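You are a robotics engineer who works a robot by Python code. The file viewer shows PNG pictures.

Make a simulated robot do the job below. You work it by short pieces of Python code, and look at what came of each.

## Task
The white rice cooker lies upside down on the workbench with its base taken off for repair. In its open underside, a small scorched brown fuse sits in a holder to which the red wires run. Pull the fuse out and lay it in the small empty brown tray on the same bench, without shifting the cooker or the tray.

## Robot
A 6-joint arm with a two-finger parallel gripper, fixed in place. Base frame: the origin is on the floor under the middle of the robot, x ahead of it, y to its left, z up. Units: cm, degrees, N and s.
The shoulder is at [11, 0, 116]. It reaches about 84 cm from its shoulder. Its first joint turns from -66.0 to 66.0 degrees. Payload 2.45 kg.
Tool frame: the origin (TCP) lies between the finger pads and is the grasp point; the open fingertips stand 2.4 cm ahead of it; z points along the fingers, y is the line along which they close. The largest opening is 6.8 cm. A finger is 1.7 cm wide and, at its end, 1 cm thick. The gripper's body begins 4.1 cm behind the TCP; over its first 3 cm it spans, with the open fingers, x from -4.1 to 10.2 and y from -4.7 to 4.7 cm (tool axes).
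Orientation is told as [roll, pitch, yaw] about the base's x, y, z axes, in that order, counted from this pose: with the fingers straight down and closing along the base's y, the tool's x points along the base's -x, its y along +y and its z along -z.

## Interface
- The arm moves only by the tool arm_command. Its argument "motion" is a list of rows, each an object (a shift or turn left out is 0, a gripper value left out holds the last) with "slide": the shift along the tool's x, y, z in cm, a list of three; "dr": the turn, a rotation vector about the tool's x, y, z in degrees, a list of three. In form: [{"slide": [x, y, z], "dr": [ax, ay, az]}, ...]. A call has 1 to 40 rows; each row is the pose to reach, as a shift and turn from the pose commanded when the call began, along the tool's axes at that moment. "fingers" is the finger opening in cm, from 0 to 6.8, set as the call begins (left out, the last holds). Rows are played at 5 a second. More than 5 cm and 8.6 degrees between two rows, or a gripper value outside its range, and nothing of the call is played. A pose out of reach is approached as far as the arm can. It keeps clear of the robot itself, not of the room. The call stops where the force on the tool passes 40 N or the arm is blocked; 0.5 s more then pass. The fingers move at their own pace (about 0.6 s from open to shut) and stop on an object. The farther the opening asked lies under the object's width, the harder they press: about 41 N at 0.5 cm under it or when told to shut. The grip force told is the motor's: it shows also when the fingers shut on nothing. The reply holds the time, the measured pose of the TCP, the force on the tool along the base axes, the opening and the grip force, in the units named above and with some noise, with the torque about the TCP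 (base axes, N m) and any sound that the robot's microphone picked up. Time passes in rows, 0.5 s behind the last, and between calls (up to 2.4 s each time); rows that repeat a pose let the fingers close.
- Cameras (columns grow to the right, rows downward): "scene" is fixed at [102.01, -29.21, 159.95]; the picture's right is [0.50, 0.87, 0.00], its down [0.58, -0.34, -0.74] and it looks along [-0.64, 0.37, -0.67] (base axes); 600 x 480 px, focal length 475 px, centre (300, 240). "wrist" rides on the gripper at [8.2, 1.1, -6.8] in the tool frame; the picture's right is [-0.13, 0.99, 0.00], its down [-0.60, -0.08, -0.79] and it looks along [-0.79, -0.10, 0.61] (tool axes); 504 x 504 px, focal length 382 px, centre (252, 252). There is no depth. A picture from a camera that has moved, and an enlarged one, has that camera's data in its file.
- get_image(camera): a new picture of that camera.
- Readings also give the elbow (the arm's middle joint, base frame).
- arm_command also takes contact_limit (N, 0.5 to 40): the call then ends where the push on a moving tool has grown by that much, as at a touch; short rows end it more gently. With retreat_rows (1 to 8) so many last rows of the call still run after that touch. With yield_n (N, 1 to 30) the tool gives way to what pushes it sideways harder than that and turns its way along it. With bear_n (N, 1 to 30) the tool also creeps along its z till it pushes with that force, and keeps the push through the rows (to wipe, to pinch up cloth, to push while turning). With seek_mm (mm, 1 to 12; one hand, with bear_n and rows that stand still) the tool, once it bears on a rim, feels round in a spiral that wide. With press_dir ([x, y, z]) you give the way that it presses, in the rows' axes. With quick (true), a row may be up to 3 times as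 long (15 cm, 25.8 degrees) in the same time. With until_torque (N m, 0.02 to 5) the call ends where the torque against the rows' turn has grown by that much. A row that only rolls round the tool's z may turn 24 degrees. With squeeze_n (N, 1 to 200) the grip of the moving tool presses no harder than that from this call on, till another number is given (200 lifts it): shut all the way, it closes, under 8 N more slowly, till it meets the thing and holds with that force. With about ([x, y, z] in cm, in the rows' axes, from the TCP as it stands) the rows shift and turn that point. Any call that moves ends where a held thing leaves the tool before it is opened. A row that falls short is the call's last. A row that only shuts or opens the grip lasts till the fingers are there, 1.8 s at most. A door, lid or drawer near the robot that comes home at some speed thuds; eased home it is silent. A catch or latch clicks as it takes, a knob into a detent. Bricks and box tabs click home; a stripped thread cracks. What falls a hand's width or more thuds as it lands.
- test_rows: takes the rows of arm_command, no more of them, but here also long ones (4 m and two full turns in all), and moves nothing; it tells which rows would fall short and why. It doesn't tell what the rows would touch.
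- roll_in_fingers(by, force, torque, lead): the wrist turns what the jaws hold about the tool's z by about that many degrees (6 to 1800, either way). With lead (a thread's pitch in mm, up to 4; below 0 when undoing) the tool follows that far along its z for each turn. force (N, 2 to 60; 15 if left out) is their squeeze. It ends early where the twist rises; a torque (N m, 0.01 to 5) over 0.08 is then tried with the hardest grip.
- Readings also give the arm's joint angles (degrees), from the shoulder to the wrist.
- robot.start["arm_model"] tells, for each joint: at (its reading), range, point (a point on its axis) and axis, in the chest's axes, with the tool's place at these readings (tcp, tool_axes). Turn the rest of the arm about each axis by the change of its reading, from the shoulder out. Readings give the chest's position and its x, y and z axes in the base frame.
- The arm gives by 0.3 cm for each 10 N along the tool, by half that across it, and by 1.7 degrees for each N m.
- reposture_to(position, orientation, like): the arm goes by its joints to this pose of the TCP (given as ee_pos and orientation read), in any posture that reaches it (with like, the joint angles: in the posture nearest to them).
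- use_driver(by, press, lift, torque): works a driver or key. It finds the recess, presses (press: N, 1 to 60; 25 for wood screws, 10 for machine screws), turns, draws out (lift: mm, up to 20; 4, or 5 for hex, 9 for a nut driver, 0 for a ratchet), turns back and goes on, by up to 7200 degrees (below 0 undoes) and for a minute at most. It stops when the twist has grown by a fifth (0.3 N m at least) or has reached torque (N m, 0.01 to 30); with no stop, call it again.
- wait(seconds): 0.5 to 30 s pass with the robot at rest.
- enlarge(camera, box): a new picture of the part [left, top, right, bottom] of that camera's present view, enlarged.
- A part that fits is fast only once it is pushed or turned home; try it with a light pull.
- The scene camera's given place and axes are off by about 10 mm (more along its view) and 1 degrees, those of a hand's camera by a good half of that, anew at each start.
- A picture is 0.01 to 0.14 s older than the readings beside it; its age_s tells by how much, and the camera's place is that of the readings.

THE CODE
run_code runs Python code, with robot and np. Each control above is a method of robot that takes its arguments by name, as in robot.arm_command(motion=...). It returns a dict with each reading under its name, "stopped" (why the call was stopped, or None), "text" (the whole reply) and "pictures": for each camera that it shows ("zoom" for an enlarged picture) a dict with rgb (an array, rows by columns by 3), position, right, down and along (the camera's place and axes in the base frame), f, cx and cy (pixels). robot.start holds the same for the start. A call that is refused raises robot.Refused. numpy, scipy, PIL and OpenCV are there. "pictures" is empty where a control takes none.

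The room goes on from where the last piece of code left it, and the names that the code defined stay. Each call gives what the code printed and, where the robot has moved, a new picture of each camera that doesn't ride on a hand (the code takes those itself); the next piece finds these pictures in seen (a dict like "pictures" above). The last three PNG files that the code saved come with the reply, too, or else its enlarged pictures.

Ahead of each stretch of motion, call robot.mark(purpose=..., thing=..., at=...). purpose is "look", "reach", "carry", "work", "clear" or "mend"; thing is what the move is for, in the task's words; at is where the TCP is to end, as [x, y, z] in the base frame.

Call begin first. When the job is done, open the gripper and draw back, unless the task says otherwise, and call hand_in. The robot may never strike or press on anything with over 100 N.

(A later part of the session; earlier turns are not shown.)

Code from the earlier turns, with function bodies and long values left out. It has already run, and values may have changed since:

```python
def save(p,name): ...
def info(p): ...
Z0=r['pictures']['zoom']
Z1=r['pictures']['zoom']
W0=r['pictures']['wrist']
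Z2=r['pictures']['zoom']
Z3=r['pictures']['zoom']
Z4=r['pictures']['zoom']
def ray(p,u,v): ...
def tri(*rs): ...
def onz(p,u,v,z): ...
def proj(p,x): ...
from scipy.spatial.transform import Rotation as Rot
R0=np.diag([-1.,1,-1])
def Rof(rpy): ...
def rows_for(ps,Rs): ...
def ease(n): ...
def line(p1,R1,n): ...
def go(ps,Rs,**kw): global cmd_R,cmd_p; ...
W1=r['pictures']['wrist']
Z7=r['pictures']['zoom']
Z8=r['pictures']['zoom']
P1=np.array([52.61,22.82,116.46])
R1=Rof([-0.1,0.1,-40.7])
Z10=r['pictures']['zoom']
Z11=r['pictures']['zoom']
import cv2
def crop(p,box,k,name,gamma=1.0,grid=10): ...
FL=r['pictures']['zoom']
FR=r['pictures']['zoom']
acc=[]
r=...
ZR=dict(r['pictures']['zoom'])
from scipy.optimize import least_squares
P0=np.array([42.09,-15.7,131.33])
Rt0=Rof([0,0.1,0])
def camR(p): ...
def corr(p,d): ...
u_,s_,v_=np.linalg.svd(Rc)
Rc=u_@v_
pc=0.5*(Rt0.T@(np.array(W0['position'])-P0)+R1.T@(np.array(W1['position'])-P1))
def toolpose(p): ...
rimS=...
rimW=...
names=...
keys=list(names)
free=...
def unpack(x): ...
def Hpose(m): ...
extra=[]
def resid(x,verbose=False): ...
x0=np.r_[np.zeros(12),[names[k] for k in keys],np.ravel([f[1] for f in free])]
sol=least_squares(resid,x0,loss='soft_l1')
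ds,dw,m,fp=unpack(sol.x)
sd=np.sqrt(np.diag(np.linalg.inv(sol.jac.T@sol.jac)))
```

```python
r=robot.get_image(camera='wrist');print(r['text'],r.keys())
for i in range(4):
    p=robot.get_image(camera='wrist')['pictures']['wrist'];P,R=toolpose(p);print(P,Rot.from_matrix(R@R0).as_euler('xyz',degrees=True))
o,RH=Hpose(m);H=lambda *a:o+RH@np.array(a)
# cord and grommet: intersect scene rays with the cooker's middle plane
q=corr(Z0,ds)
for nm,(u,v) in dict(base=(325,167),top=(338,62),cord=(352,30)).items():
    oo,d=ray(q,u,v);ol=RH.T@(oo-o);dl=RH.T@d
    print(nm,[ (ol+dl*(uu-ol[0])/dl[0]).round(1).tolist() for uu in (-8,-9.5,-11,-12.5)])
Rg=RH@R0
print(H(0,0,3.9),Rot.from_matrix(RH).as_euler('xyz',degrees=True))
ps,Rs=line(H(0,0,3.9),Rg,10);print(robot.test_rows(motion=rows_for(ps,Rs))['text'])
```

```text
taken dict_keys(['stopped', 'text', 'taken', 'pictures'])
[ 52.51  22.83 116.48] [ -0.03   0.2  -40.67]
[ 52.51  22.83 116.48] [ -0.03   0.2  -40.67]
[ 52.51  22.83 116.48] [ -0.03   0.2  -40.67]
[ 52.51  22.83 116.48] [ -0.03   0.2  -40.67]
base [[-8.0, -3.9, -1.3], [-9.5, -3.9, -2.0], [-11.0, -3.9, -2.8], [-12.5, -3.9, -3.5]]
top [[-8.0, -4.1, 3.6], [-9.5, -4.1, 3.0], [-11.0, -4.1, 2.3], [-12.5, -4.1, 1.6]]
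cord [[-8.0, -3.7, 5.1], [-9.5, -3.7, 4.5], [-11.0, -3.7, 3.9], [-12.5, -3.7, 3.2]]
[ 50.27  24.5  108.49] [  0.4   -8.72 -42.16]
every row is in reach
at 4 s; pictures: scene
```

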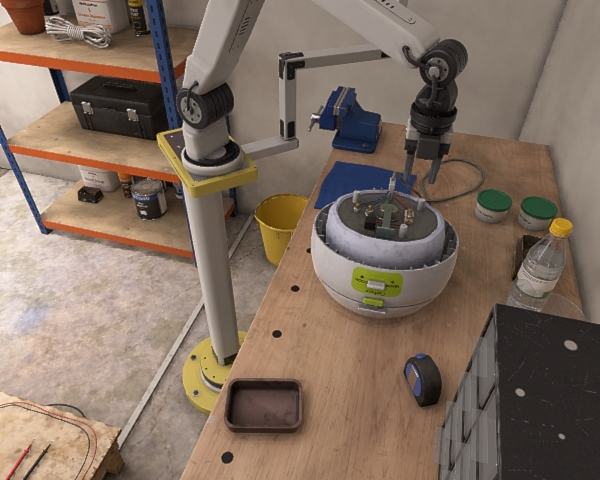

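```python
cmd_p=np.array([52.54,22.8,116.48]);cmd_R=Rof([-0.05,0.15,-40.7])
tgt=H(0,0,3.9)
robot.mark(purpose='reach',thing='scorched brown fuse',at=tgt.tolist())
n=10;ps,Rs=line(tgt,Rg,n)
# bend the path so that it ends along the holder's normal
a=cmd_p.copy();c=H(0,0,7.5)
ps=[(1-k)**2*a+2*k*(1-k)*c+k*k*tgt for k in ease(n)]
r=go(ps,Rs,fingers=1.3)
W2=robot.get_image(camera='wrist')['pictures']['wrist'];save(W2,'w2.png')
P,R=toolpose(W2);print(P,RH.T@(P-o),Rot.from_matrix(R@R0).as_euler('xyz',degrees=True))
c=proj(corr(W2,dw),H(0,0,1.0));print(c)
bx=[int(c[0])-63,int(c[1])-63,int(c[0])+63,int(c[1])+63]
ZW2=robot.enlarge(camera='wrist',box=bx)['pictures']['zoom'];crop(ZW2,(0,0,504,504),2,'a.png',0.8,20)
def scene_zoom(box,n=5):
    acc=[]
    for i in range(n):
        r=robot.enlarge(camera='scene',box=box); acc.append(r['pictures']['zoom']['rgb'].astype(float))
    Z=dict(r['pictures']['zoom']); Z['rgb']=np.mean(acc,0).astype(np.uint8);return Z
ZS2=scene_zoom([385,187,435,227]);crop(ZS2,(100,0,500,480),2,'b.png',0.8,20)
```

```text
time_s: 5.9
ee_pos: [50.16, 24.46, 108.53]
orientation: [0.3, -8.7, -42.3]
contact_force: [-0.1, 0.9, -0.4]
ft_torque: [0.0, -0.03, 0.01]
width: 1.3
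finger_force: 0.1
joint angles: [-35.2, 24.7, 0.0, 100.7, -10.6, 53.0, 83.8]
elbow: [24.23, 9.25, 143.71]
joints allow a turn about the tool's z of: [80.0, -250.0]
chest position: [11.05, -0.09, 116.03]
chest axes: [[1.0, 0.0, 0.0], [0.0, 1.0, 0.0], [0.0, 0.0, 1.0]]
[ 50.11  24.44 108.54] [-0.07 -0.14  3.96] [  0.31  -8.81 -42.34]
[250.6  172.07]
at 6 s; pictures: scene, w2.png, a.png, b.png
```

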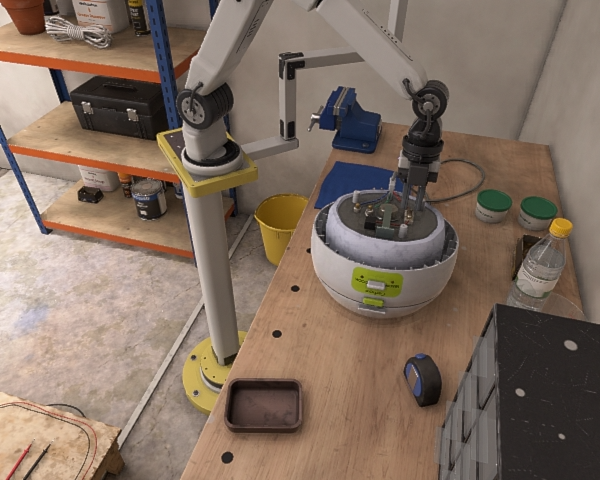

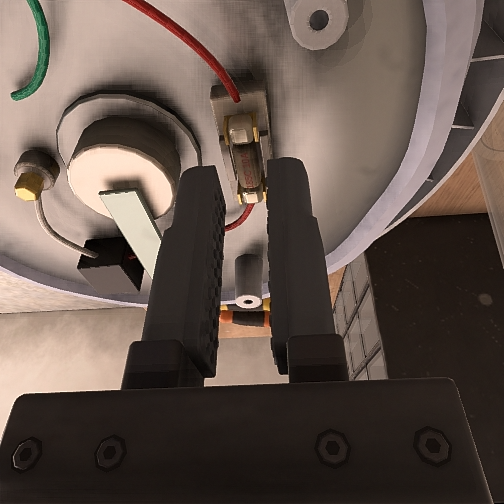

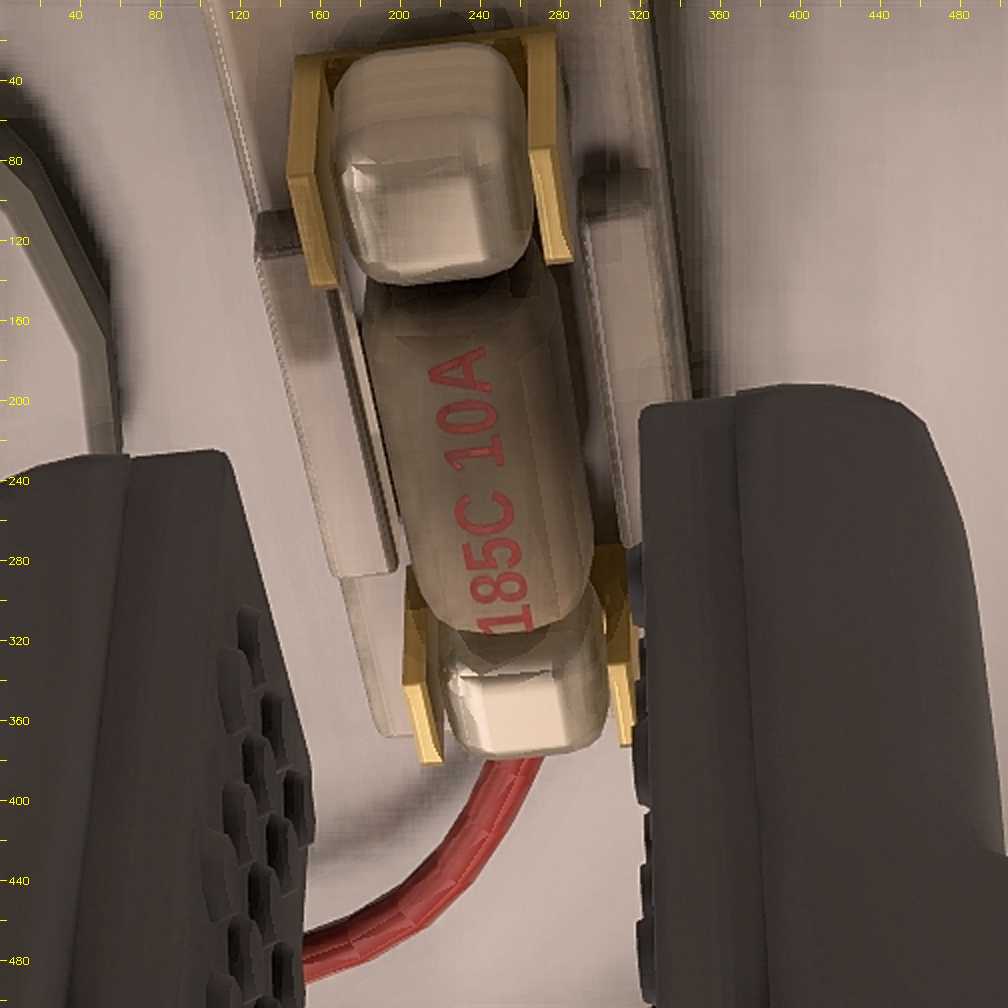

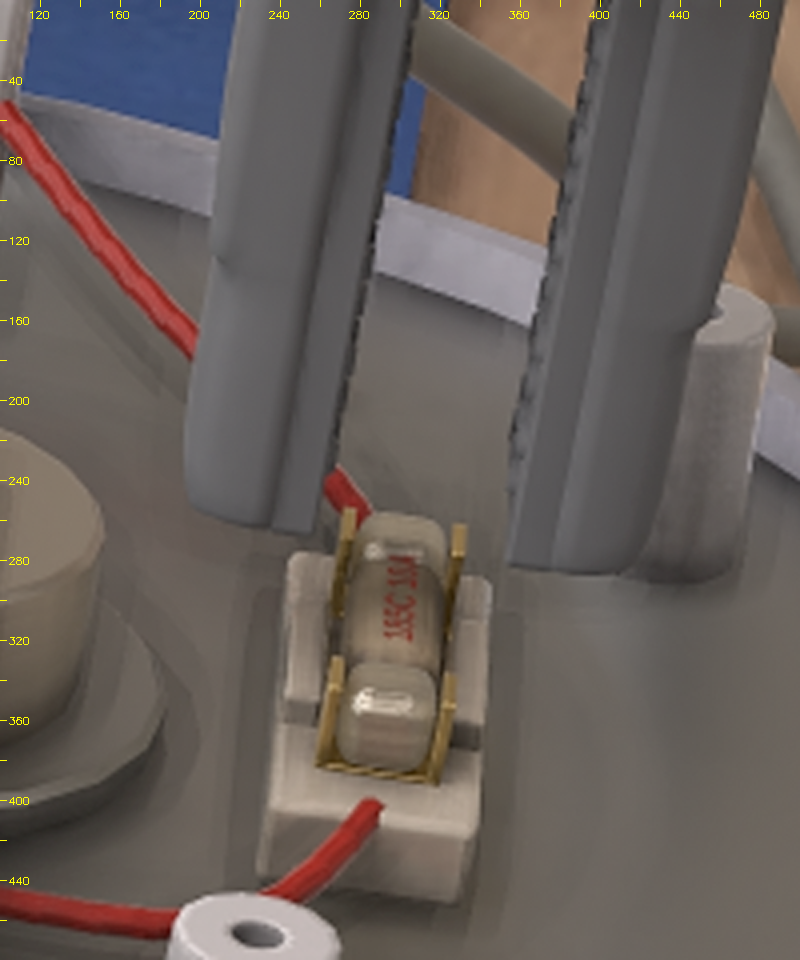

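```python
def ex2(ob,H,m,F,res):
    c0,c1,cw,ch,cb,wl,wi,wh,HW=[m[k] for k in 'c0 c1 cw ch cb wl wi wh HW'.split()]
    for X,uv in [((-c1,-cb,0),(147.5,27.5)),((-c1,-cw,ch),(149.5,87)),((-c0,-cw,ch),(162.5,144)),((-c1,cb,0),(277,14)),((-c1,cw,ch),(271,72.5)),((-c0,cw,ch),(279.5,131)),
        ((c0,-cw,ch),(208,342)),((c1,-cw,ch),(215.5,381)),((c0,cw,ch),(309.5,331)),((c1,cw,ch),(315,372)),
        ((-wl,-HW,wh),(127.5,129)),((-wl,-HW,0),(128.5,106)),((wl,-wi,wh),(199,285)),((wl,-HW,wh),(166,288)),((-wl,wi,wh),(290,111)),((-wl,HW,wh),(326,106)),((-wl,wi,0),(290,89))]:
        ob('W',ZW2,H(*X),*uv,1.5,'h2')
    ob('W',W2,H(m['pu'],m['pv'],m['pw']),248.5,301.5,0.7,'post2')
    ob('W',ZW2,F(W2,1.3,1,-1),114,225,2,'f2');ob('W',ZW2,F(W2,1.3,-1,-1),157,388,3,'f2');ob('W',ZW2,F(W2,1.3,1,1),319.5,203,2,'f2')
    ob('S',ZS2,F(W2,1.3,-1,-1),256,266.5,1.5,'f2');ob('S',ZS2,F(W2,1.3,-1,1),353,282,1.5,'f2')
extra=[ex2]
sol=least_squares(resid,sol.x,loss='soft_l1')
import io,contextlib
b=io.StringIO()
with contextlib.redirect_stdout(b): resid(sol.x,True)
print('\n'.join(l for l in b.getvalue().split('\n') if '2' in l.split(' ')[0] or l.startswith('f ')))
ds,dw,m,fp=unpack(sol.x);sd=np.sqrt(np.diag(np.linalg.inv(sol.jac.T@sol.jac)))
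print(sol.cost,ds,dw,fp);print({k:(round(float(v),3),round(float(s),2)) for (k,v),s in zip(m.items(),sd[12:])})
o,RH=Hpose(m)
P,R=toolpose(W2);print('tip in holder frame',RH.T@(P+R@[0,0,m['fz']]-o),'rot',Rot.from_matrix(RH.T@R@R0).as_rotvec(degrees=True))
# fuse body height: silhouette rays
for nm,p,c,pts in [('wrist',ZW2,dw,[(188,205),(196,250),(288,200),(295,250)]),('scene',Z2,ds,[(265,265),(326,280)]),('w1',Z7,dw,[(195,3),(308,3)])]:
    q=corr(p,c)
    for u,v in pts:
        oo,d=ray(q,u,v);ol=RH.T@(oo-o);dl=RH.T@d;print(nm,ol+dl*(0.4-ol[2])/dl[2])
q=corr(ZW2,dw)
for nm,uv in dict(capback_lo=(218,23),capback_top=(220,83),capfar_front=(220,141),capnear_front=(262,378)).items():
    oo,d=ray(q,*uv);ol=RH.T@(oo-o);dl=RH.T@d;print(nm,[(ol+dl*(w-ol[2])/dl[2]).round(2).tolist() for w in (0.1,0.65)])
```

```text
f W [ 0.69 -3.51]
f W [ 0.53 -1.45]
f W [-0.57  4.23]
f W [-0.51 -1.28]
f W [0.64 0.24]
f W [0.1  1.14]
f W [-0.09  3.23]
f S [3.03 1.22]
f S [ 0.72 -0.62]
h2 W [ 0.67 -0.09]
h2 W [0.21 0.54]
h2 W [0.1  0.05]
h2 W [ 0.43 -1.97]
h2 W [-0.06  1.16]
h2 W [0.2  0.15]
h2 W [-0.64 -1.73]
h2 W [ 1.11 -0.18]
h2 W [ 0.58 -0.53]
h2 W [ 1.35 -0.38]
h2 W [-1.36 -0.8 ]
h2 W [-0.47  1.48]
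h2 W [-0.02  0.85]
h2 W [0.18 1.11]
h2 W [-0.3  -1.06]
h2 W [ 1.   -0.23]
h2 W [-0.52  0.2 ]
post2 W [ 0.38 -0.24]
f2 W [-1.85 -1.  ]
f2 W [-1.27 -2.18]
f2 W [0.9  1.41]
f2 S [0.7  1.53]
f2 S [-0.21 -0.78]
41.7108468203392 [ 1.02 -0.34 -0.2   0.81 -0.78 -0.83] [ 0.24 -0.4   0.83 -1.07 -0.51 -0.63] [[ 68.99 -22.25  88.3 ]
 [ 61.95 -22.25  88.31]
 [ 82.82 -11.61  88.29]]
{'hx': (50.723, 0.02), 'hy': (23.93, 0.02), 'hz': (104.649, 0.05), 'ro': (-0.295, 0.22), 'pi': (-9.091, 0.34), 'ya': (-42.054, 0.33), 'HL': (2.075, 0.02), 'HW': (0.77, 0.01), 'c0': (1.008, 0.01), 'c1': (1.499, 0.01), 'cw': (0.433, 0.0), 'ch': (0.734, 0.01), 'cb': (0.48, 0.01), 'wl': (0.83, 0.01), 'wh': (0.256, 0.01), 'wi': (0.488, 0.01), 'ru': (-0.04, 0.09), 'rv': (-4.07, 0.04), 'rw': (-3.564, 0.06), 'RR': (13.688, 0.07), 'fw': (0.827, 0.01), 'fg': (0.084, 0.01), 'fz': (2.388, 0.05), 'bu0': (4.157, 0.04), 'bu1': (6.247, 0.05), 'bv0': (-7.806, 0.04), 'bv1': (-5.826, 0.03), 'bh': (0.954, 0.05), 'bl': (-0.625, 0.06), 'pu': (6.868, 0.03), 'pv': (-0.926, 0.02), 'pw': (1.511, 0.03)}
tip in holder frame [-0.18 -0.02  1.58] rot [ 0.56  0.28 -0.28]
wrist [-0.15 -0.4   0.4 ]
wrist [ 0.31 -0.42  0.4 ]
wrist [-0.1   0.39  0.4 ]
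wrist [0.42 0.38 0.4 ]
scene [-0.34 -0.37  0.4 ]
scene [-0.18  0.4   0.4 ]
w1 [ 0.48 -0.37  0.4 ]
w1 [0.55 0.38 0.4 ]
capback_lo [[-1.53, 0.05, 0.1], [-1.89, 0.12, 0.65]]
capback_top [[-1.02, -0.02, 0.1], [-1.41, 0.06, 0.65]]
capfar_front [[-0.5, -0.1, 0.1], [-0.92, -0.02, 0.65]]
capnear_front [[2.17, -0.13, 0.1], [1.6, -0.05, 0.65]]
at 6 s; pictures: none, as the robot has not moved
```

```python
def local_fit(Wz,Sz,width,obsW,obsS,finW,finS,verbose=True):
    kk='c0 c1 cw ch cb wl wi wh HW HL fw fg'.split()
    P,Rt=toolpose(Wz)
    def rs(x):
        d1,d2=x[:6],x[6:12];oo=o+x[12:15];RR=RH@Rot.from_rotvec(x[15:18],degrees=True).as_matrix();s=dict(zip(kk,x[18:]))
        qs,qw=corr(Sz,d1),corr(Wz,d2);res=[]
        for q,obs in((qw,obsW),(qs,obsS)):
            for X,uv in obs(s): res.extend((proj(q,oo+RR@np.array(X))-uv)/1.3)
        for q,fin in((qw,finW),(qs,finS)):
            for sx,sy,uv in fin: res.extend((proj(q,P+Rt@np.array([sx*s['fw'],sy*(width/2+s['fg']),2.4]))-uv)/1.5)
        for p,w,sx,sy,uv,sg in [(FL,2.99,1,-1,(244,110),3),(FL,2.99,-1,-1,(328,347),4),(FR,2.99,1,1,(167,99),3),(W0,6.8,1,-1,(122.3,175),.8),(W0,6.8,-1,-1,(141.7,212),1),(W0,6.8,1,1,(369,149.3),.8)]:
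            Pp,Rp=toolpose(p);res.extend((proj(corr(p,d2),Pp+Rp@np.array([sx*s['fw'],sy*(w/2+s['fg']),2.4]))-uv)/sg)
        res.extend(d1/np.array([1,1,1.5,1,1,1]));res.extend(d2/np.array([.5,.5,.7,.5,.5,.5]));res.extend(x[15:18]/0.7)
        res.extend([(s[k]-m[k])/0.04 for k in kk]);return np.array(res)
    so=least_squares(rs,np.r_[ds,dw,np.zeros(6),[m[k] for k in kk]],loss='soft_l1');x=so.x
    oo=o+x[12:15];RR=RH@Rot.from_rotvec(x[15:18],degrees=True).as_matrix()
    print('cost',so.cost,x[:18],dict(zip(kk,x[18:].round(3).tolist())))
    tip=RR.T@(P+Rt@[0,0,2.4]-oo);print('tip',tip,'rot',Rot.from_matrix(RR.T@Rt@R0).as_rotvec(degrees=True));return tip,oo,RR,x
def oW(s):
    c0,c1,cw,ch,cb,wl,wi,wh,HW=[s[k] for k in 'c0 c1 cw ch cb wl wi wh HW'.split()]
    return [((-c1,-cb,0),(147.5,27.5)),((-c1,-cw,ch),(149.5,87)),((-c0,-cw,ch),(162.5,144)),((-c1,cb,0),(277,14)),((-c1,cw,ch),(271,72.5)),((-c0,cw,ch),(279.5,131)),
        ((c0,-cw,ch),(208,342)),((c1,-cw,ch),(215.5,381)),((c0,cw,ch),(309.5,331)),((c1,cw,ch),(315,372)),
        ((-wl,-HW,wh),(127.5,129)),((-wl,-HW,0),(128.5,106)),((wl,-wi,wh),(199,285)),((wl,-HW,wh),(166,288)),((-wl,wi,wh),(290,111)),((-wl,HW,wh),(326,106)),((-wl,wi,0),(290,89))]
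def oS(s):
    c0,c1,cw,ch,cb,wl,wi,wh,HW=[s[k] for k in 'c0 c1 cw ch cb wl wi wh HW'.split()]
    return [((c0,-cw,ch),(268.5,328)),((c0,cw,ch),(325,336.5)),((-c1,-cw,ch),(275,254)),((-c1,cw,ch),(330,262)),((c1,-cb,0),(257.5,384)),((c1,cb,0),(319.5,393)),((wl,HW,0),(340,375))]
tip,o2,RH2,xl=local_fit(ZW2,ZS2,1.3,oW,oS,[(1,-1,(114,225)),(-1,-1,(157,388)),(1,1,(319.5,203))],[(-1,-1,(256,266.5)),(-1,1,(353,282))])
```

```text
cost 9.695100766101316 [ 0.46 -0.25  0.15  0.83 -0.38 -1.02  0.15 -0.23  0.88 -0.19 -0.19 -0.08
 -0.01  0.03 -0.01  0.6   0.26 -0.14] {'c0': 1.003, 'c1': 1.486, 'cw': 0.431, 'ch': 0.742, 'cb': 0.479, 'wl': 0.818, 'wi': 0.488, 'wh': 0.257, 'HW': 0.763, 'HL': 2.075, 'fw': 0.818, 'fg': 0.08}
tip [-0.17 -0.02  1.57] rot [-0.04  0.02 -0.14]
at 6 s; pictures: none, as the robot has not moved
```

```python
def slide(rows,**kw):
    global cmd_p
    r=robot.arm_command(motion=[{'slide':list(map(float,s)),'dr':[0,0,0]} for s in rows],**kw)
    if r['stopped'] is None: cmd_p=cmd_p+cmd_R@np.array(rows[-1])
    print(r['text']);return r
robot.mark(purpose='reach',thing='scorched brown fuse',at=(o2+RH2@[0,0,2.72]).tolist())
r=slide([[-0.09,0.01,0.3],[-0.17,0.02,0.7],[-0.17,0.02,1.05],[-0.17,0.02,1.25]],contact_limit=4)
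W3=robot.get_image(camera='wrist')['pictures']['wrist']
P,R=toolpose(W3);print(P,'tip',RH2.T@(P+R@[0,0,2.4]-o2),Rot.from_matrix(R@R0).as_euler('xyz',degrees=True))
ZW3=robot.enlarge(camera='wrist',box=[181,128,307,254])['pictures']['zoom'];crop(ZW3,(0,0,504,504),2,'a.png',0.7,20)
ZS3=scene_zoom([385,187,435,227]);crop(ZS3,(160,180,460,480),3,'b.png',0.8,10)
```

```text
time_s: 7.6
ee_pos: [50.39, 24.14, 107.33]
orientation: [0.3, -8.6, -42.4]
contact_force: [0.7, -0.3, 1.1]
ft_torque: [-0.01, 0.0, -0.01]
width: 1.3
finger_force: 0.0
joint angles: [-34.7, 25.9, 0.0, 101.1, -10.8, 51.3, 83.7]
elbow: [24.35, 9.24, 143.19]
joints allow a turn about the tool's z of: [80.0, -250.0]
chest position: [11.05, -0.09, 116.03]
chest axes: [[1.0, 0.0, 0.0], [0.0, 1.0, 0.0], [0.0, 0.0, 1.0]]
stopped in row 4: the force on the tool changed by as much as was asked; the commanded pose now lies on the row's line, as far along as the tool got
[ 50.4  24.2 107.5] tip [ 0.04 -0.02  0.5 ] [  0.26  -8.73 -42.33]
at 8 s; pictures: scene, a.png, b.png
```

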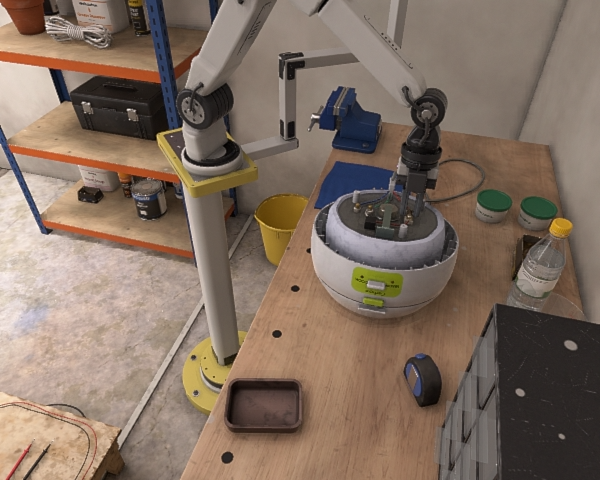

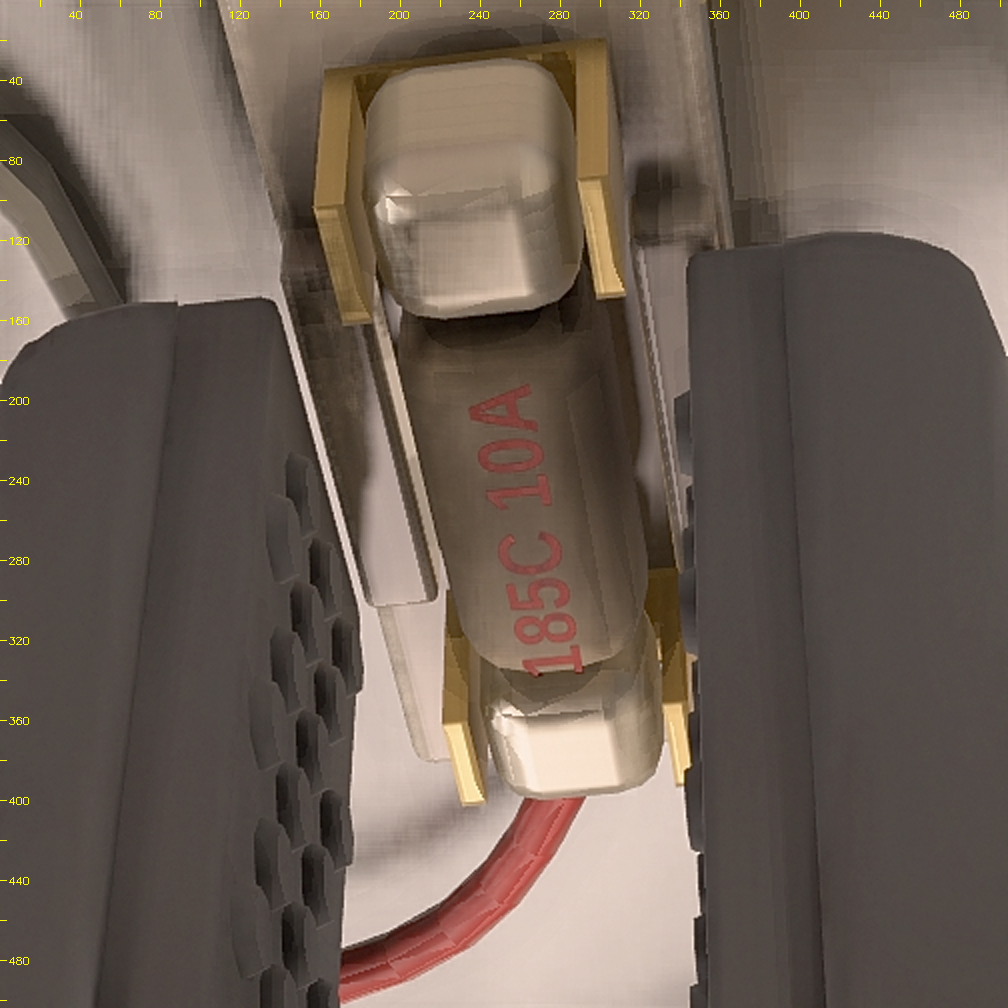

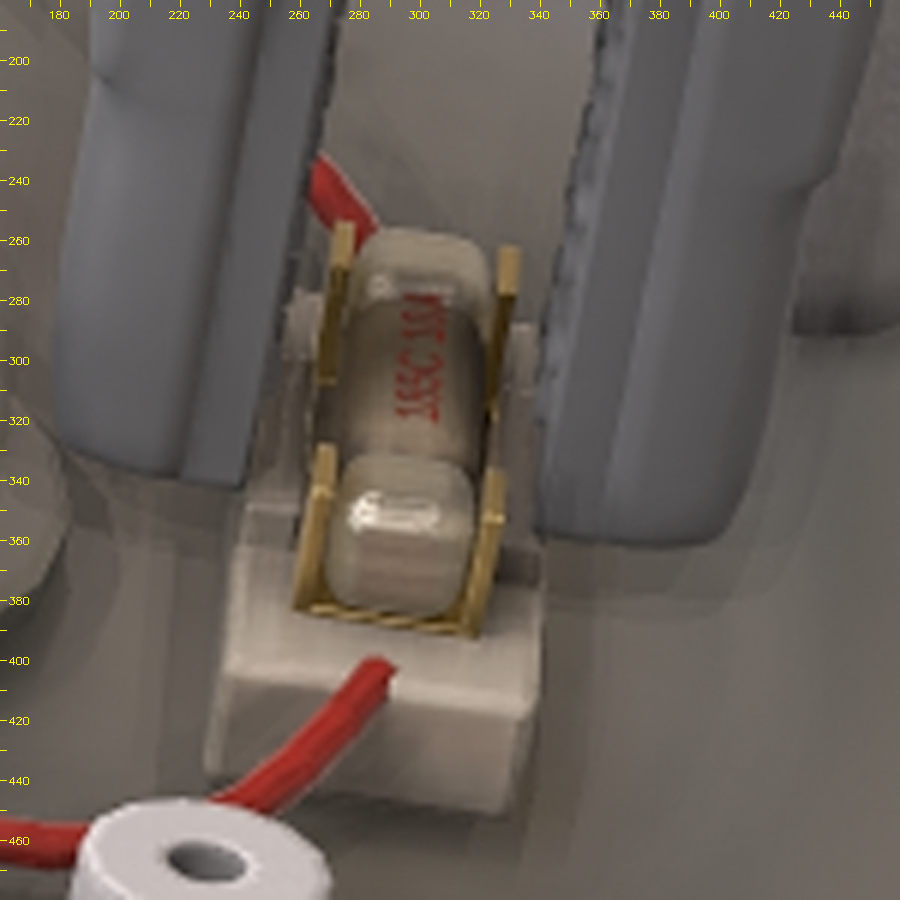

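```python
def oW3(s):
    c0,c1,cw,ch,cb,wl,wi,wh,HW=[s[k] for k in 'c0 c1 cw ch cb wl wi wh HW'.split()]
    return [((-c1,-cb,0),(162.5,35)),((-c1,-cw,ch),(164,103.5)),((-c0,-cw,ch),(178,162)),((-c1,cb,0),(303,19.5)),((-c1,cw,ch),(297,88)),((-c0,cw,ch),(305.5,148.5)),
        ((c0,-cw,ch),(227.5,361.5)),((c1,-cw,ch),(236.5,402)),((c0,cw,ch),(337,350)),((c1,cw,ch),(343,392)),
        ((wl,-wi,wh),(219,299.5)),((wl,-HW,wh),(184,303))]
tip,o3,RH3,xl=local_fit(ZW3,ZS3,1.3,oW3,oS,[(1,-1,(138,149)),(-1,-1,(180,311)),(1,1,(343.5,127))],[(-1,-1,(241,343)),(-1,1,(338,358.5))])
```

```text
cost 6.343915989141839 [ 0.41 -0.41  0.3   0.83 -0.29 -0.98  0.14 -0.22  0.86 -0.14 -0.13 -0.06
  0.01  0.05  0.18  0.29  0.25 -0.17] {'c0': 0.997, 'c1': 1.488, 'cw': 0.432, 'ch': 0.731, 'cb': 0.479, 'wl': 0.821, 'wi': 0.475, 'wh': 0.234, 'HW': 0.758, 'HL': 2.075, 'fw': 0.815, 'fg': 0.084}
tip [ 0.02 -0.05  0.31] rot [ 0.23  0.11 -0.1 ]
at 8 s; pictures: none, as the robot has not moved
```

```python
o,RH=o3,RH3
robot.mark(purpose='reach',thing='scorched brown fuse',at=(o+RH@[0,0,2.71]).tolist())
r=slide([[0,0.03,0]]*5,fingers=0,squeeze_n=20)
ZW4=robot.enlarge(camera='wrist',box=[181,128,307,254])['pictures']['zoom'];crop(ZW4,(0,0,504,504),1.6,'a.png',0.7,20)
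ZS4=scene_zoom([385,187,435,227]);crop(ZS4,(160,180,460,480),2.5,'b.png',0.8,10)
P,R=toolpose(ZW4);print(P,Rot.from_matrix(R@R0).as_euler('xyz',degrees=True))
```

```text
time_s: 9.1
ee_pos: [50.41, 24.17, 107.34]
orientation: [0.4, -8.7, -42.3]
contact_force: [0.5, 0.1, 1.5]
mean force: [-0.17, 0.08, 2.55]
ft_torque: [0.04, 0.02, 0.04]
width: 0.67
finger_force: 25.4
joint angles: [-34.7, 25.9, 0.0, 101.1, -10.8, 51.2, 83.7]
elbow: [24.35, 9.24, 143.19]
joints allow a turn about the tool's z of: [80.0, -250.0]
chest position: [11.05, -0.09, 116.03]
chest axes: [[1.0, 0.0, 0.0], [0.0, 1.0, 0.0], [0.0, 0.0, 1.0]]
[ 50.42  24.22 107.52] [  0.35  -8.76 -42.29]
at 9 s; pictures: scene, a.png, b.png
```

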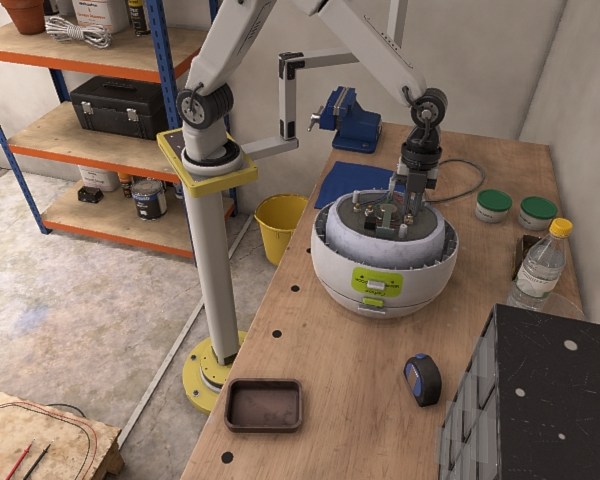

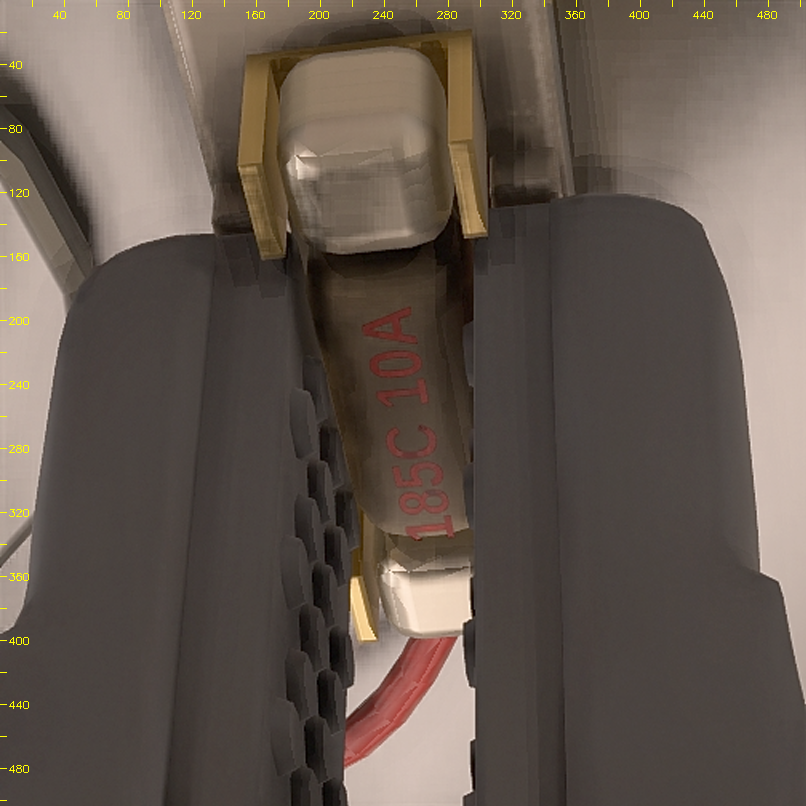

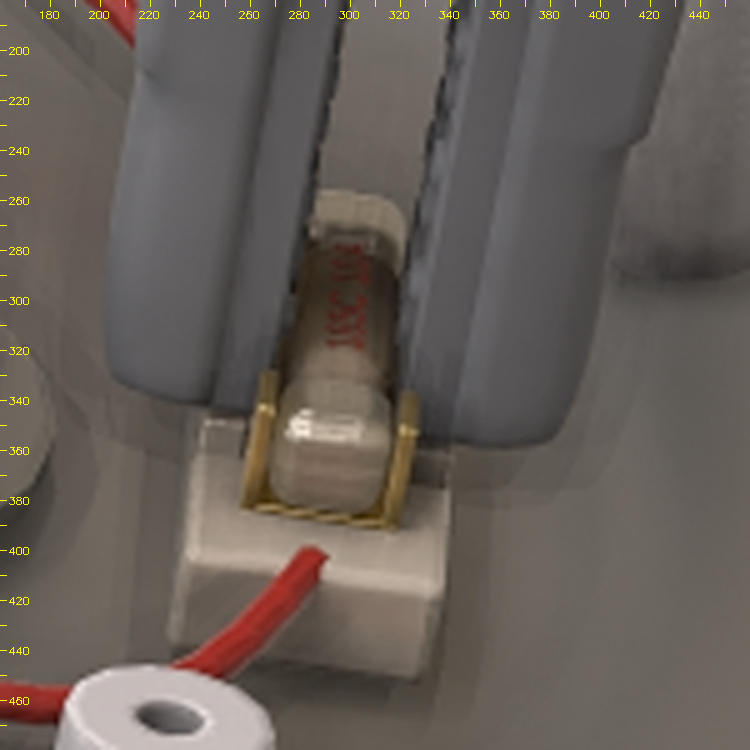

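```python
cmd_p=np.array([50.41,24.19,107.4]);cmd_R=Rof([0.35,-8.72,-42.3])
robot.mark(purpose='work',thing='scorched brown fuse',at=(cmd_p+cmd_R@[0,0,-3]).tolist())
r=slide([[0,0,-d] for d in (0.15,0.35,0.6,0.9,1.25,1.65,2.1,2.6,3.0)],contact_limit=20)
W5=robot.get_image(camera='wrist')['pictures']['wrist']
ZW5=robot.enlarge(camera='wrist',box=[150,60,350,260])['pictures']['zoom'];crop(ZW5,(0,0,504,504),1.6,'a.png',0.7,20)
ZS5=scene_zoom([375,177,445,233]);crop(ZS5,(0,0,600,480),1.5,'b.png',0.8,20)
```

```text
time_s: 11.3
ee_pos: [50.25, 24.52, 110.42]
orientation: [0.3, -8.7, -42.5]
contact_force: [-0.4, 0.0, 0.4]
ft_torque: [-0.03, 0.01, -0.01]
width: 0.67
finger_force: 25.7
joint angles: [-35.3, 23.1, 0.0, 99.6, -10.2, 55.5, 83.3]
elbow: [23.62, 8.63, 143.85]
joints allow a turn about the tool's z of: [90.0, -250.0]
chest position: [11.05, -0.09, 116.03]
chest axes: [[1.0, 0.0, 0.0], [0.0, 1.0, 0.0], [0.0, 0.0, 1.0]]
heard: pop
at 11 s; pictures: scene, a.png, b.png
```

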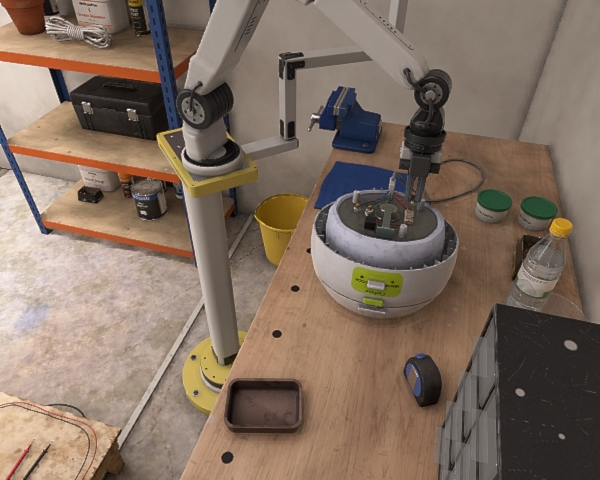

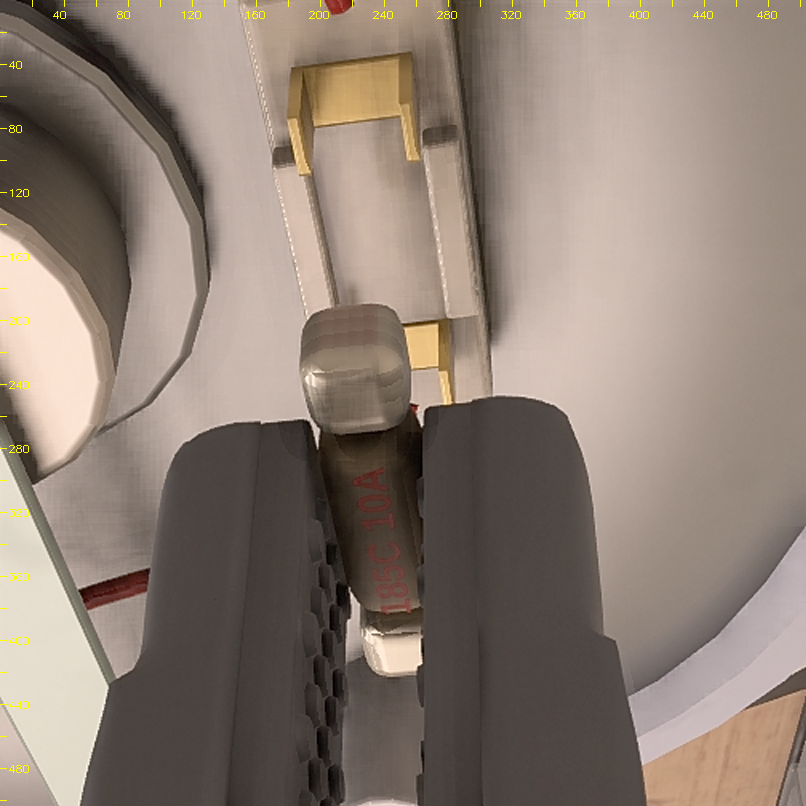

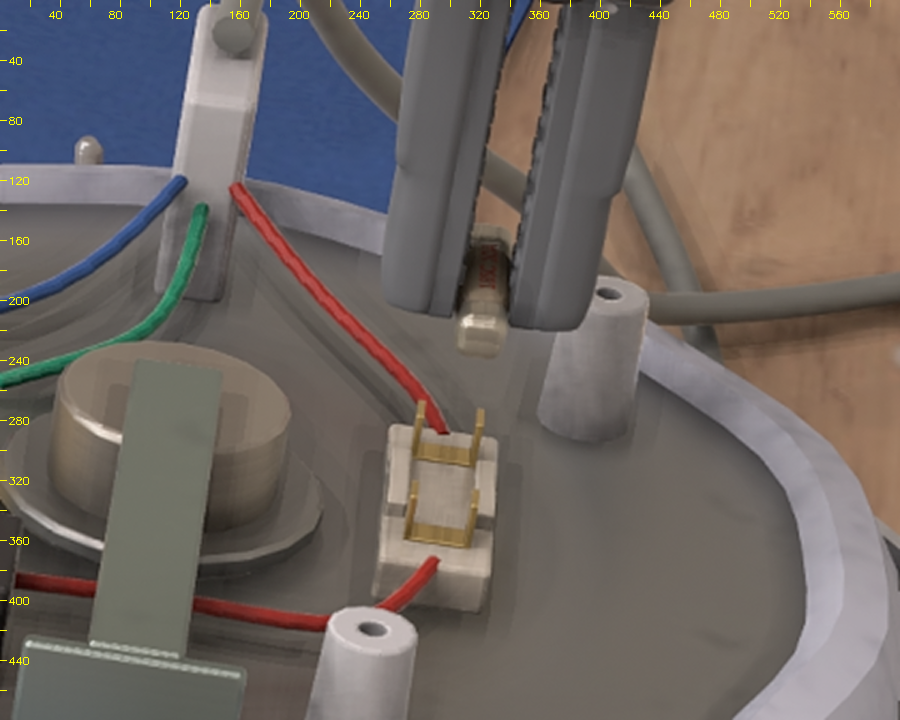

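```python
for tag,(d1,d2) in dict(glob=(ds,dw),loc=(xl[:6],xl[6:12])).items():
    cs=[]
    for nm,a,b in [('c1',(132,147),(167,101)),('c2',(468,148),(428,196)),('c3',(468,362),(345,346)),('c4',(112,360),(104,270))]:
        X,e=tri(ray(corr(Z1,d1),*a),ray(corr(Z3,d2),*b));cs.append(X);print(tag,nm,X,np.round(e[0],2))
    print('centre',np.mean(cs,0),'bench',tri(ray(corr(Z4,d1),54.5,455),ray(corr(Z3,d2),82,302)),'floor stain',tri(ray(corr(Z1,d1),412,305),ray(corr(Z3,d2),340,235)))
Zb=robot.enlarge(camera='scene',box=[480,200,600,296])['pictures']['zoom'];save(Zb,'a.png')
save(W5,'b.png')
```

```text
glob c1 [ 58.78 -17.24  91.26] 0.02
glob c2 [64.13 -7.28 90.83] 0.27
glob c3 [ 70.91 -10.77  90.8 ] 0.04
glob c4 [ 65.57 -20.69  91.18] 0.04
centre [ 64.85 -14.    91.02] bench (array([ 68.98, -22.23,  88.4 ]), [0.03452759608178602, 0.034527596081784226]) floor stain (array([ 67.08, -10.79,  88.27]), [0.01036276358068052, 0.010362763580678743])
loc c1 [ 58.33 -16.8   90.79] 0.05
loc c2 [63.71 -6.82 90.4 ] 0.19
loc c3 [ 70.46 -10.33  90.29] 0.05
loc c4 [ 65.09 -20.28  90.64] 0.12
centre [ 64.4  -13.56  90.53] bench (array([ 68.47, -21.8 ,  87.77]), [0.05585615771186812, 0.055856157711863585]) floor stain (array([ 66.62, -10.32,  87.75]), [0.07772448929156109, 0.07772448929155587])
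at 11 s; pictures: a.png, b.png
```

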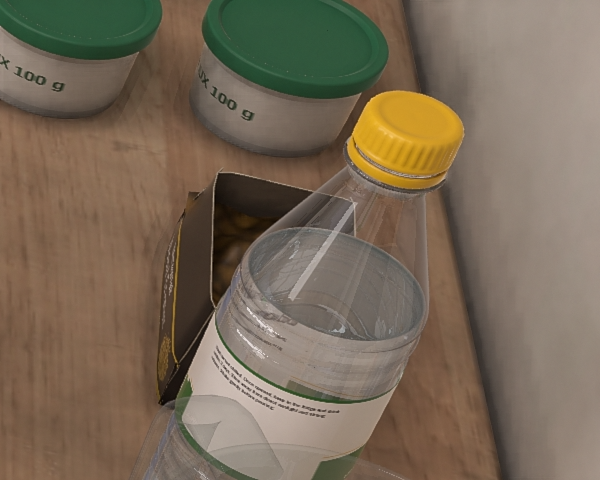

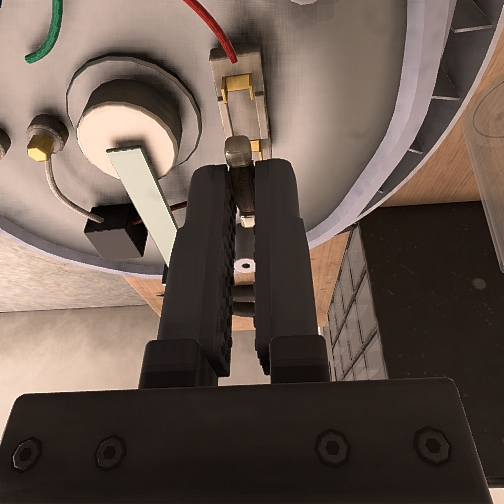

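```python
cmd_p=np.array([50.2,24.52,110.42]);cmd_R=Rof([0.35,-8.72,-42.35])
tgt=np.array([64.6,-13.8,93.3]);Rend=Rof([0,0,-29])
a=cmd_p.copy();c1=np.array([50.3,23.5,119.]);c2=np.array([64.6,-13.8,116.])
t=np.linspace(0,1,400)[:,None];B=(1-t)**3*a+3*t*(1-t)**2*c1+3*t*t*(1-t)*c2+t**3*tgt
L=np.r_[0,np.cumsum(np.linalg.norm(np.diff(B,axis=0),axis=1))];n=22
ps=[np.array([np.interp(k*L[-1],L,B[:,i]) for i in range(3)]) for k in ease(n)]
_,Rs=line(tgt,Rend,n)
print(L[-1],np.array(ps)[::2]);tr=robot.test_rows(motion=rows_for(ps,Rs))['text'];print(tr)
if 'every row is in reach' in tr:
    robot.mark(purpose='carry',thing='scorched brown fuse',at=[64.6,-13.8,90.9])
    r=go(ps,Rs)
    W6=robot.get_image(camera='wrist')['pictures']['wrist'];crop(W6,(0,0,504,400),2,'a.png',0.7,20)
    ZS6=scene_zoom([205,350,325,446],3);crop(ZS6,(0,0,600,480),1.5,'b.png',0.8,20)
```

```text
53.54700510736048 [[ 50.21  24.48 110.69]
 [ 50.56  23.4  112.47]
 [ 51.82  19.91 114.18]
 [ 53.82  14.56 114.84]
 [ 56.25   8.1  114.28]
 [ 58.84   1.29 112.4 ]
 [ 61.25  -5.04 109.11]
 [ 63.12  -9.93 104.6 ]
 [ 64.18 -12.69  99.69]
 [ 64.54 -13.65  95.71]
 [ 64.6  -13.8   93.57]]
every row is in reach
time_s: 16.0
ee_pos: [64.41, -13.73, 93.25]
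orientation: [0.0, -0.5, -28.9]
contact_force: [0.2, -0.9, 1.3]
ft_torque: [0.03, 0.0, 0.0]
width: 0.67
finger_force: 25.7
joint angles: [14.5, 55.1, 0.0, 76.9, -0.1, 47.6, 14.5]
elbow: [37.83, -6.63, 131.78]
joints allow a turn about the tool's z of: [150.0, -180.0]
chest position: [11.05, -0.09, 116.03]
chest axes: [[1.0, 0.0, 0.0], [0.0, 1.0, 0.0], [0.0, 0.0, 1.0]]
at 16 s; pictures: scene, a.png, b.png
```

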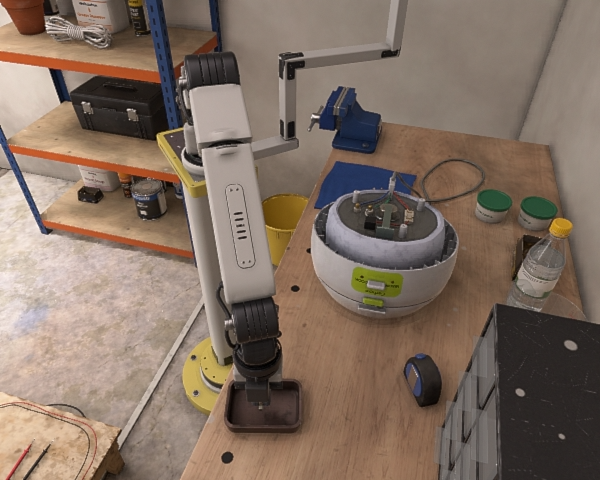

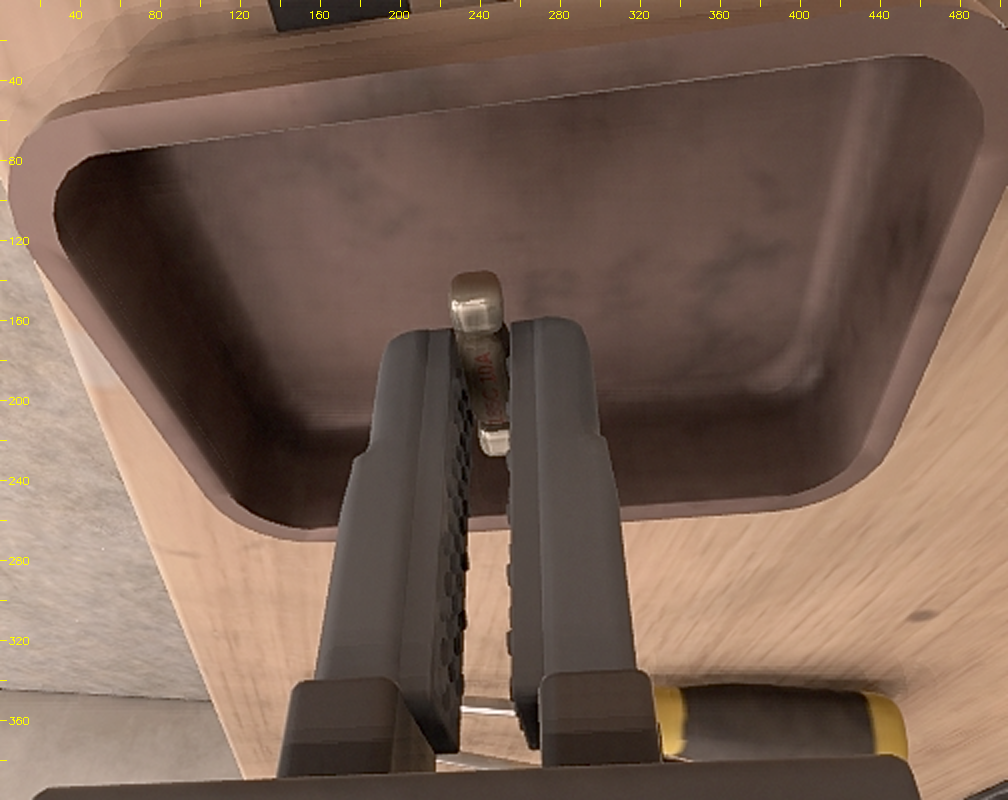

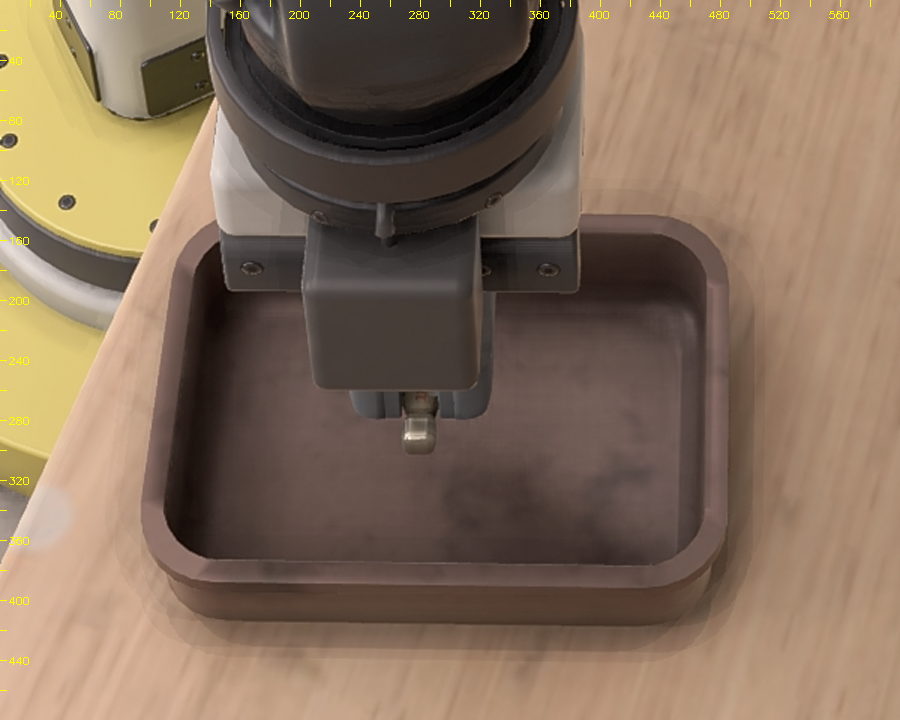

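```python
print('floor',tri(ray(corr(W6,xl[6:12]),362,177),ray(corr(Z1,xl[:6]),412,305)))
robot.mark(purpose='carry',thing='scorched brown fuse',at=[64.5,-13.75,90.7])
r=slide([[0,0,d] for d in (0.5,1.0,1.45,1.8,2.1,2.35,2.6,2.85,3.1,3.35,3.6)],contact_limit=3)
W7=robot.get_image(camera='wrist')['pictures']['wrist'];crop(W7,(0,0,504,400),2,'a.png',0.7,20)
```

```text
floor (array([ 67.53, -11.09,  89.72]), [0.20200351344760822, 0.20200351344760703])
time_s: 18.0
ee_pos: [64.57, -13.84, 91.02]
orientation: [0.0, -0.5, -28.9]
contact_force: [0.2, 0.0, 0.1]
ft_torque: [-0.02, -0.02, -0.01]
width: 0.67
finger_force: 25.6
joint angles: [14.5, 57.9, 0.0, 75.8, -0.1, 45.9, 14.5]
elbow: [38.89, -7.09, 130.33]
joints allow a turn about the tool's z of: [150.0, -180.0]
chest position: [11.05, -0.09, 116.03]
chest axes: [[1.0, 0.0, 0.0], [0.0, 1.0, 0.0], [0.0, 0.0, 1.0]]
stopped in row 8: the force on the tool changed by as much as was asked; the commanded pose now lies on the row's line, as far along as the tool got
at 18 s; pictures: scene, a.png
```

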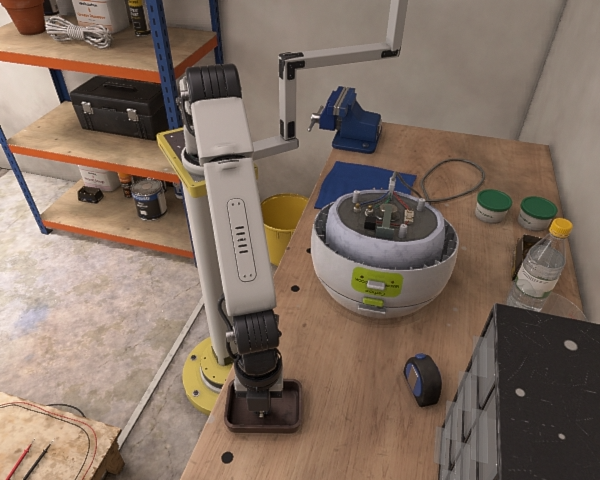

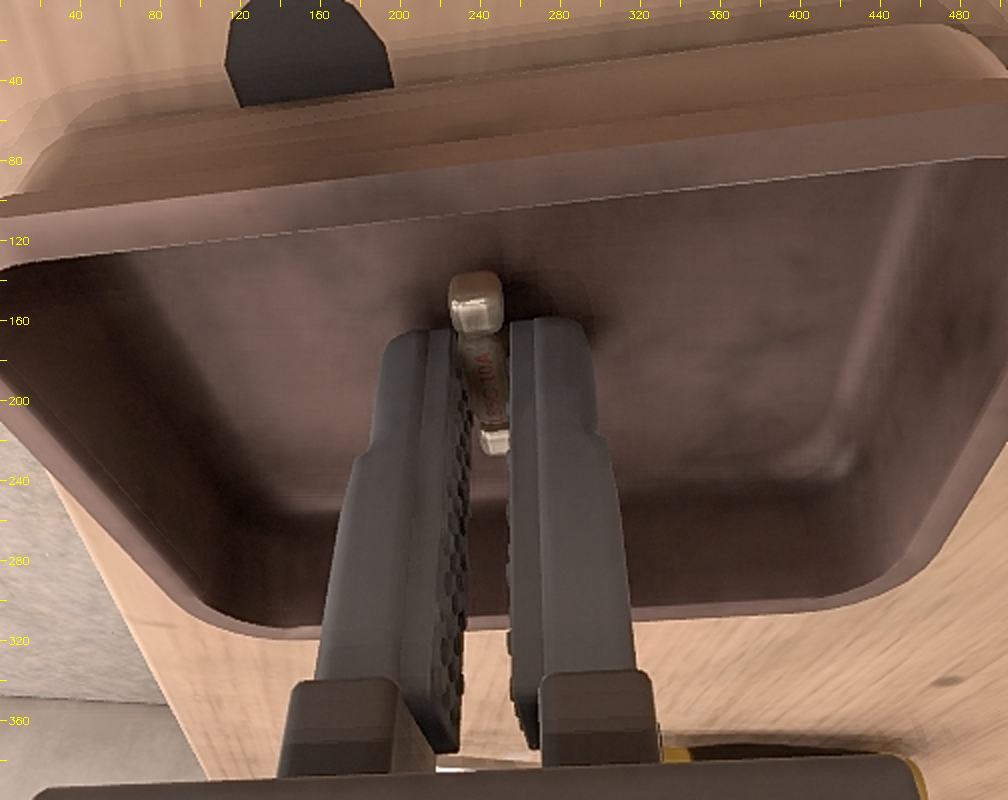

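```python
cmd_p=np.array([64.57,-13.82,91.02])
tgt=np.array([61.5,-13.0,107.])
robot.mark(purpose='clear',thing='scorched brown fuse',at=tgt.tolist())
a=cmd_p.copy();c=a+[0,0,10]
ps=[a,a]+[(1-k)**2*a+2*k*(1-k)*c+k*k*tgt for k in ease(10)]
r=go(ps,[cmd_R]*len(ps),fingers=3.0)
ZT=scene_zoom([205,350,325,450],3);save(ZT,'a.png')
ZC=scene_zoom([325,165,445,265],3);save(ZC,'b.png')
def shift(A,B,box):
    l,t,rr,b=box;g=lambda p:cv2.cvtColor(p['rgb'][t:b,l:rr],cv2.COLOR_RGB2GRAY).astype(np.float32)
    return np.round(cv2.phaseCorrelate(g(A),g(B))[0],2)
print('cooker shift px (4.8x)',shift(Z0,ZC,(20,100,590,470)),'tray',shift(Z1,ZT,(80,300,500,420)))
W8=robot.get_image(camera='wrist')['pictures']['wrist'];save(W8,'c.png')
```

```text
time_s: 21.1
ee_pos: [61.5, -12.93, 107.0]
orientation: [0.1, 0.0, -29.0]
contact_force: [0.1, -0.1, 0.2]
ft_torque: [0.03, 0.02, 0.02]
width: 3.01
finger_force: 0.0
joint angles: [14.3, 36.6, 0.0, 84.0, 0.1, 59.4, 14.6]
elbow: [31.54, -5.36, 139.71]
joints allow a turn about the tool's z of: [150.0, -180.0]
chest position: [11.05, -0.09, 116.03]
chest axes: [[1.0, 0.0, 0.0], [0.0, 1.0, 0.0], [0.0, 0.0, 1.0]]
cooker shift px (4.8x) [-0.32  0.43] tray [0.01 0.38]
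at 21 s; pictures: scene, a.png, b.png, c.png
```

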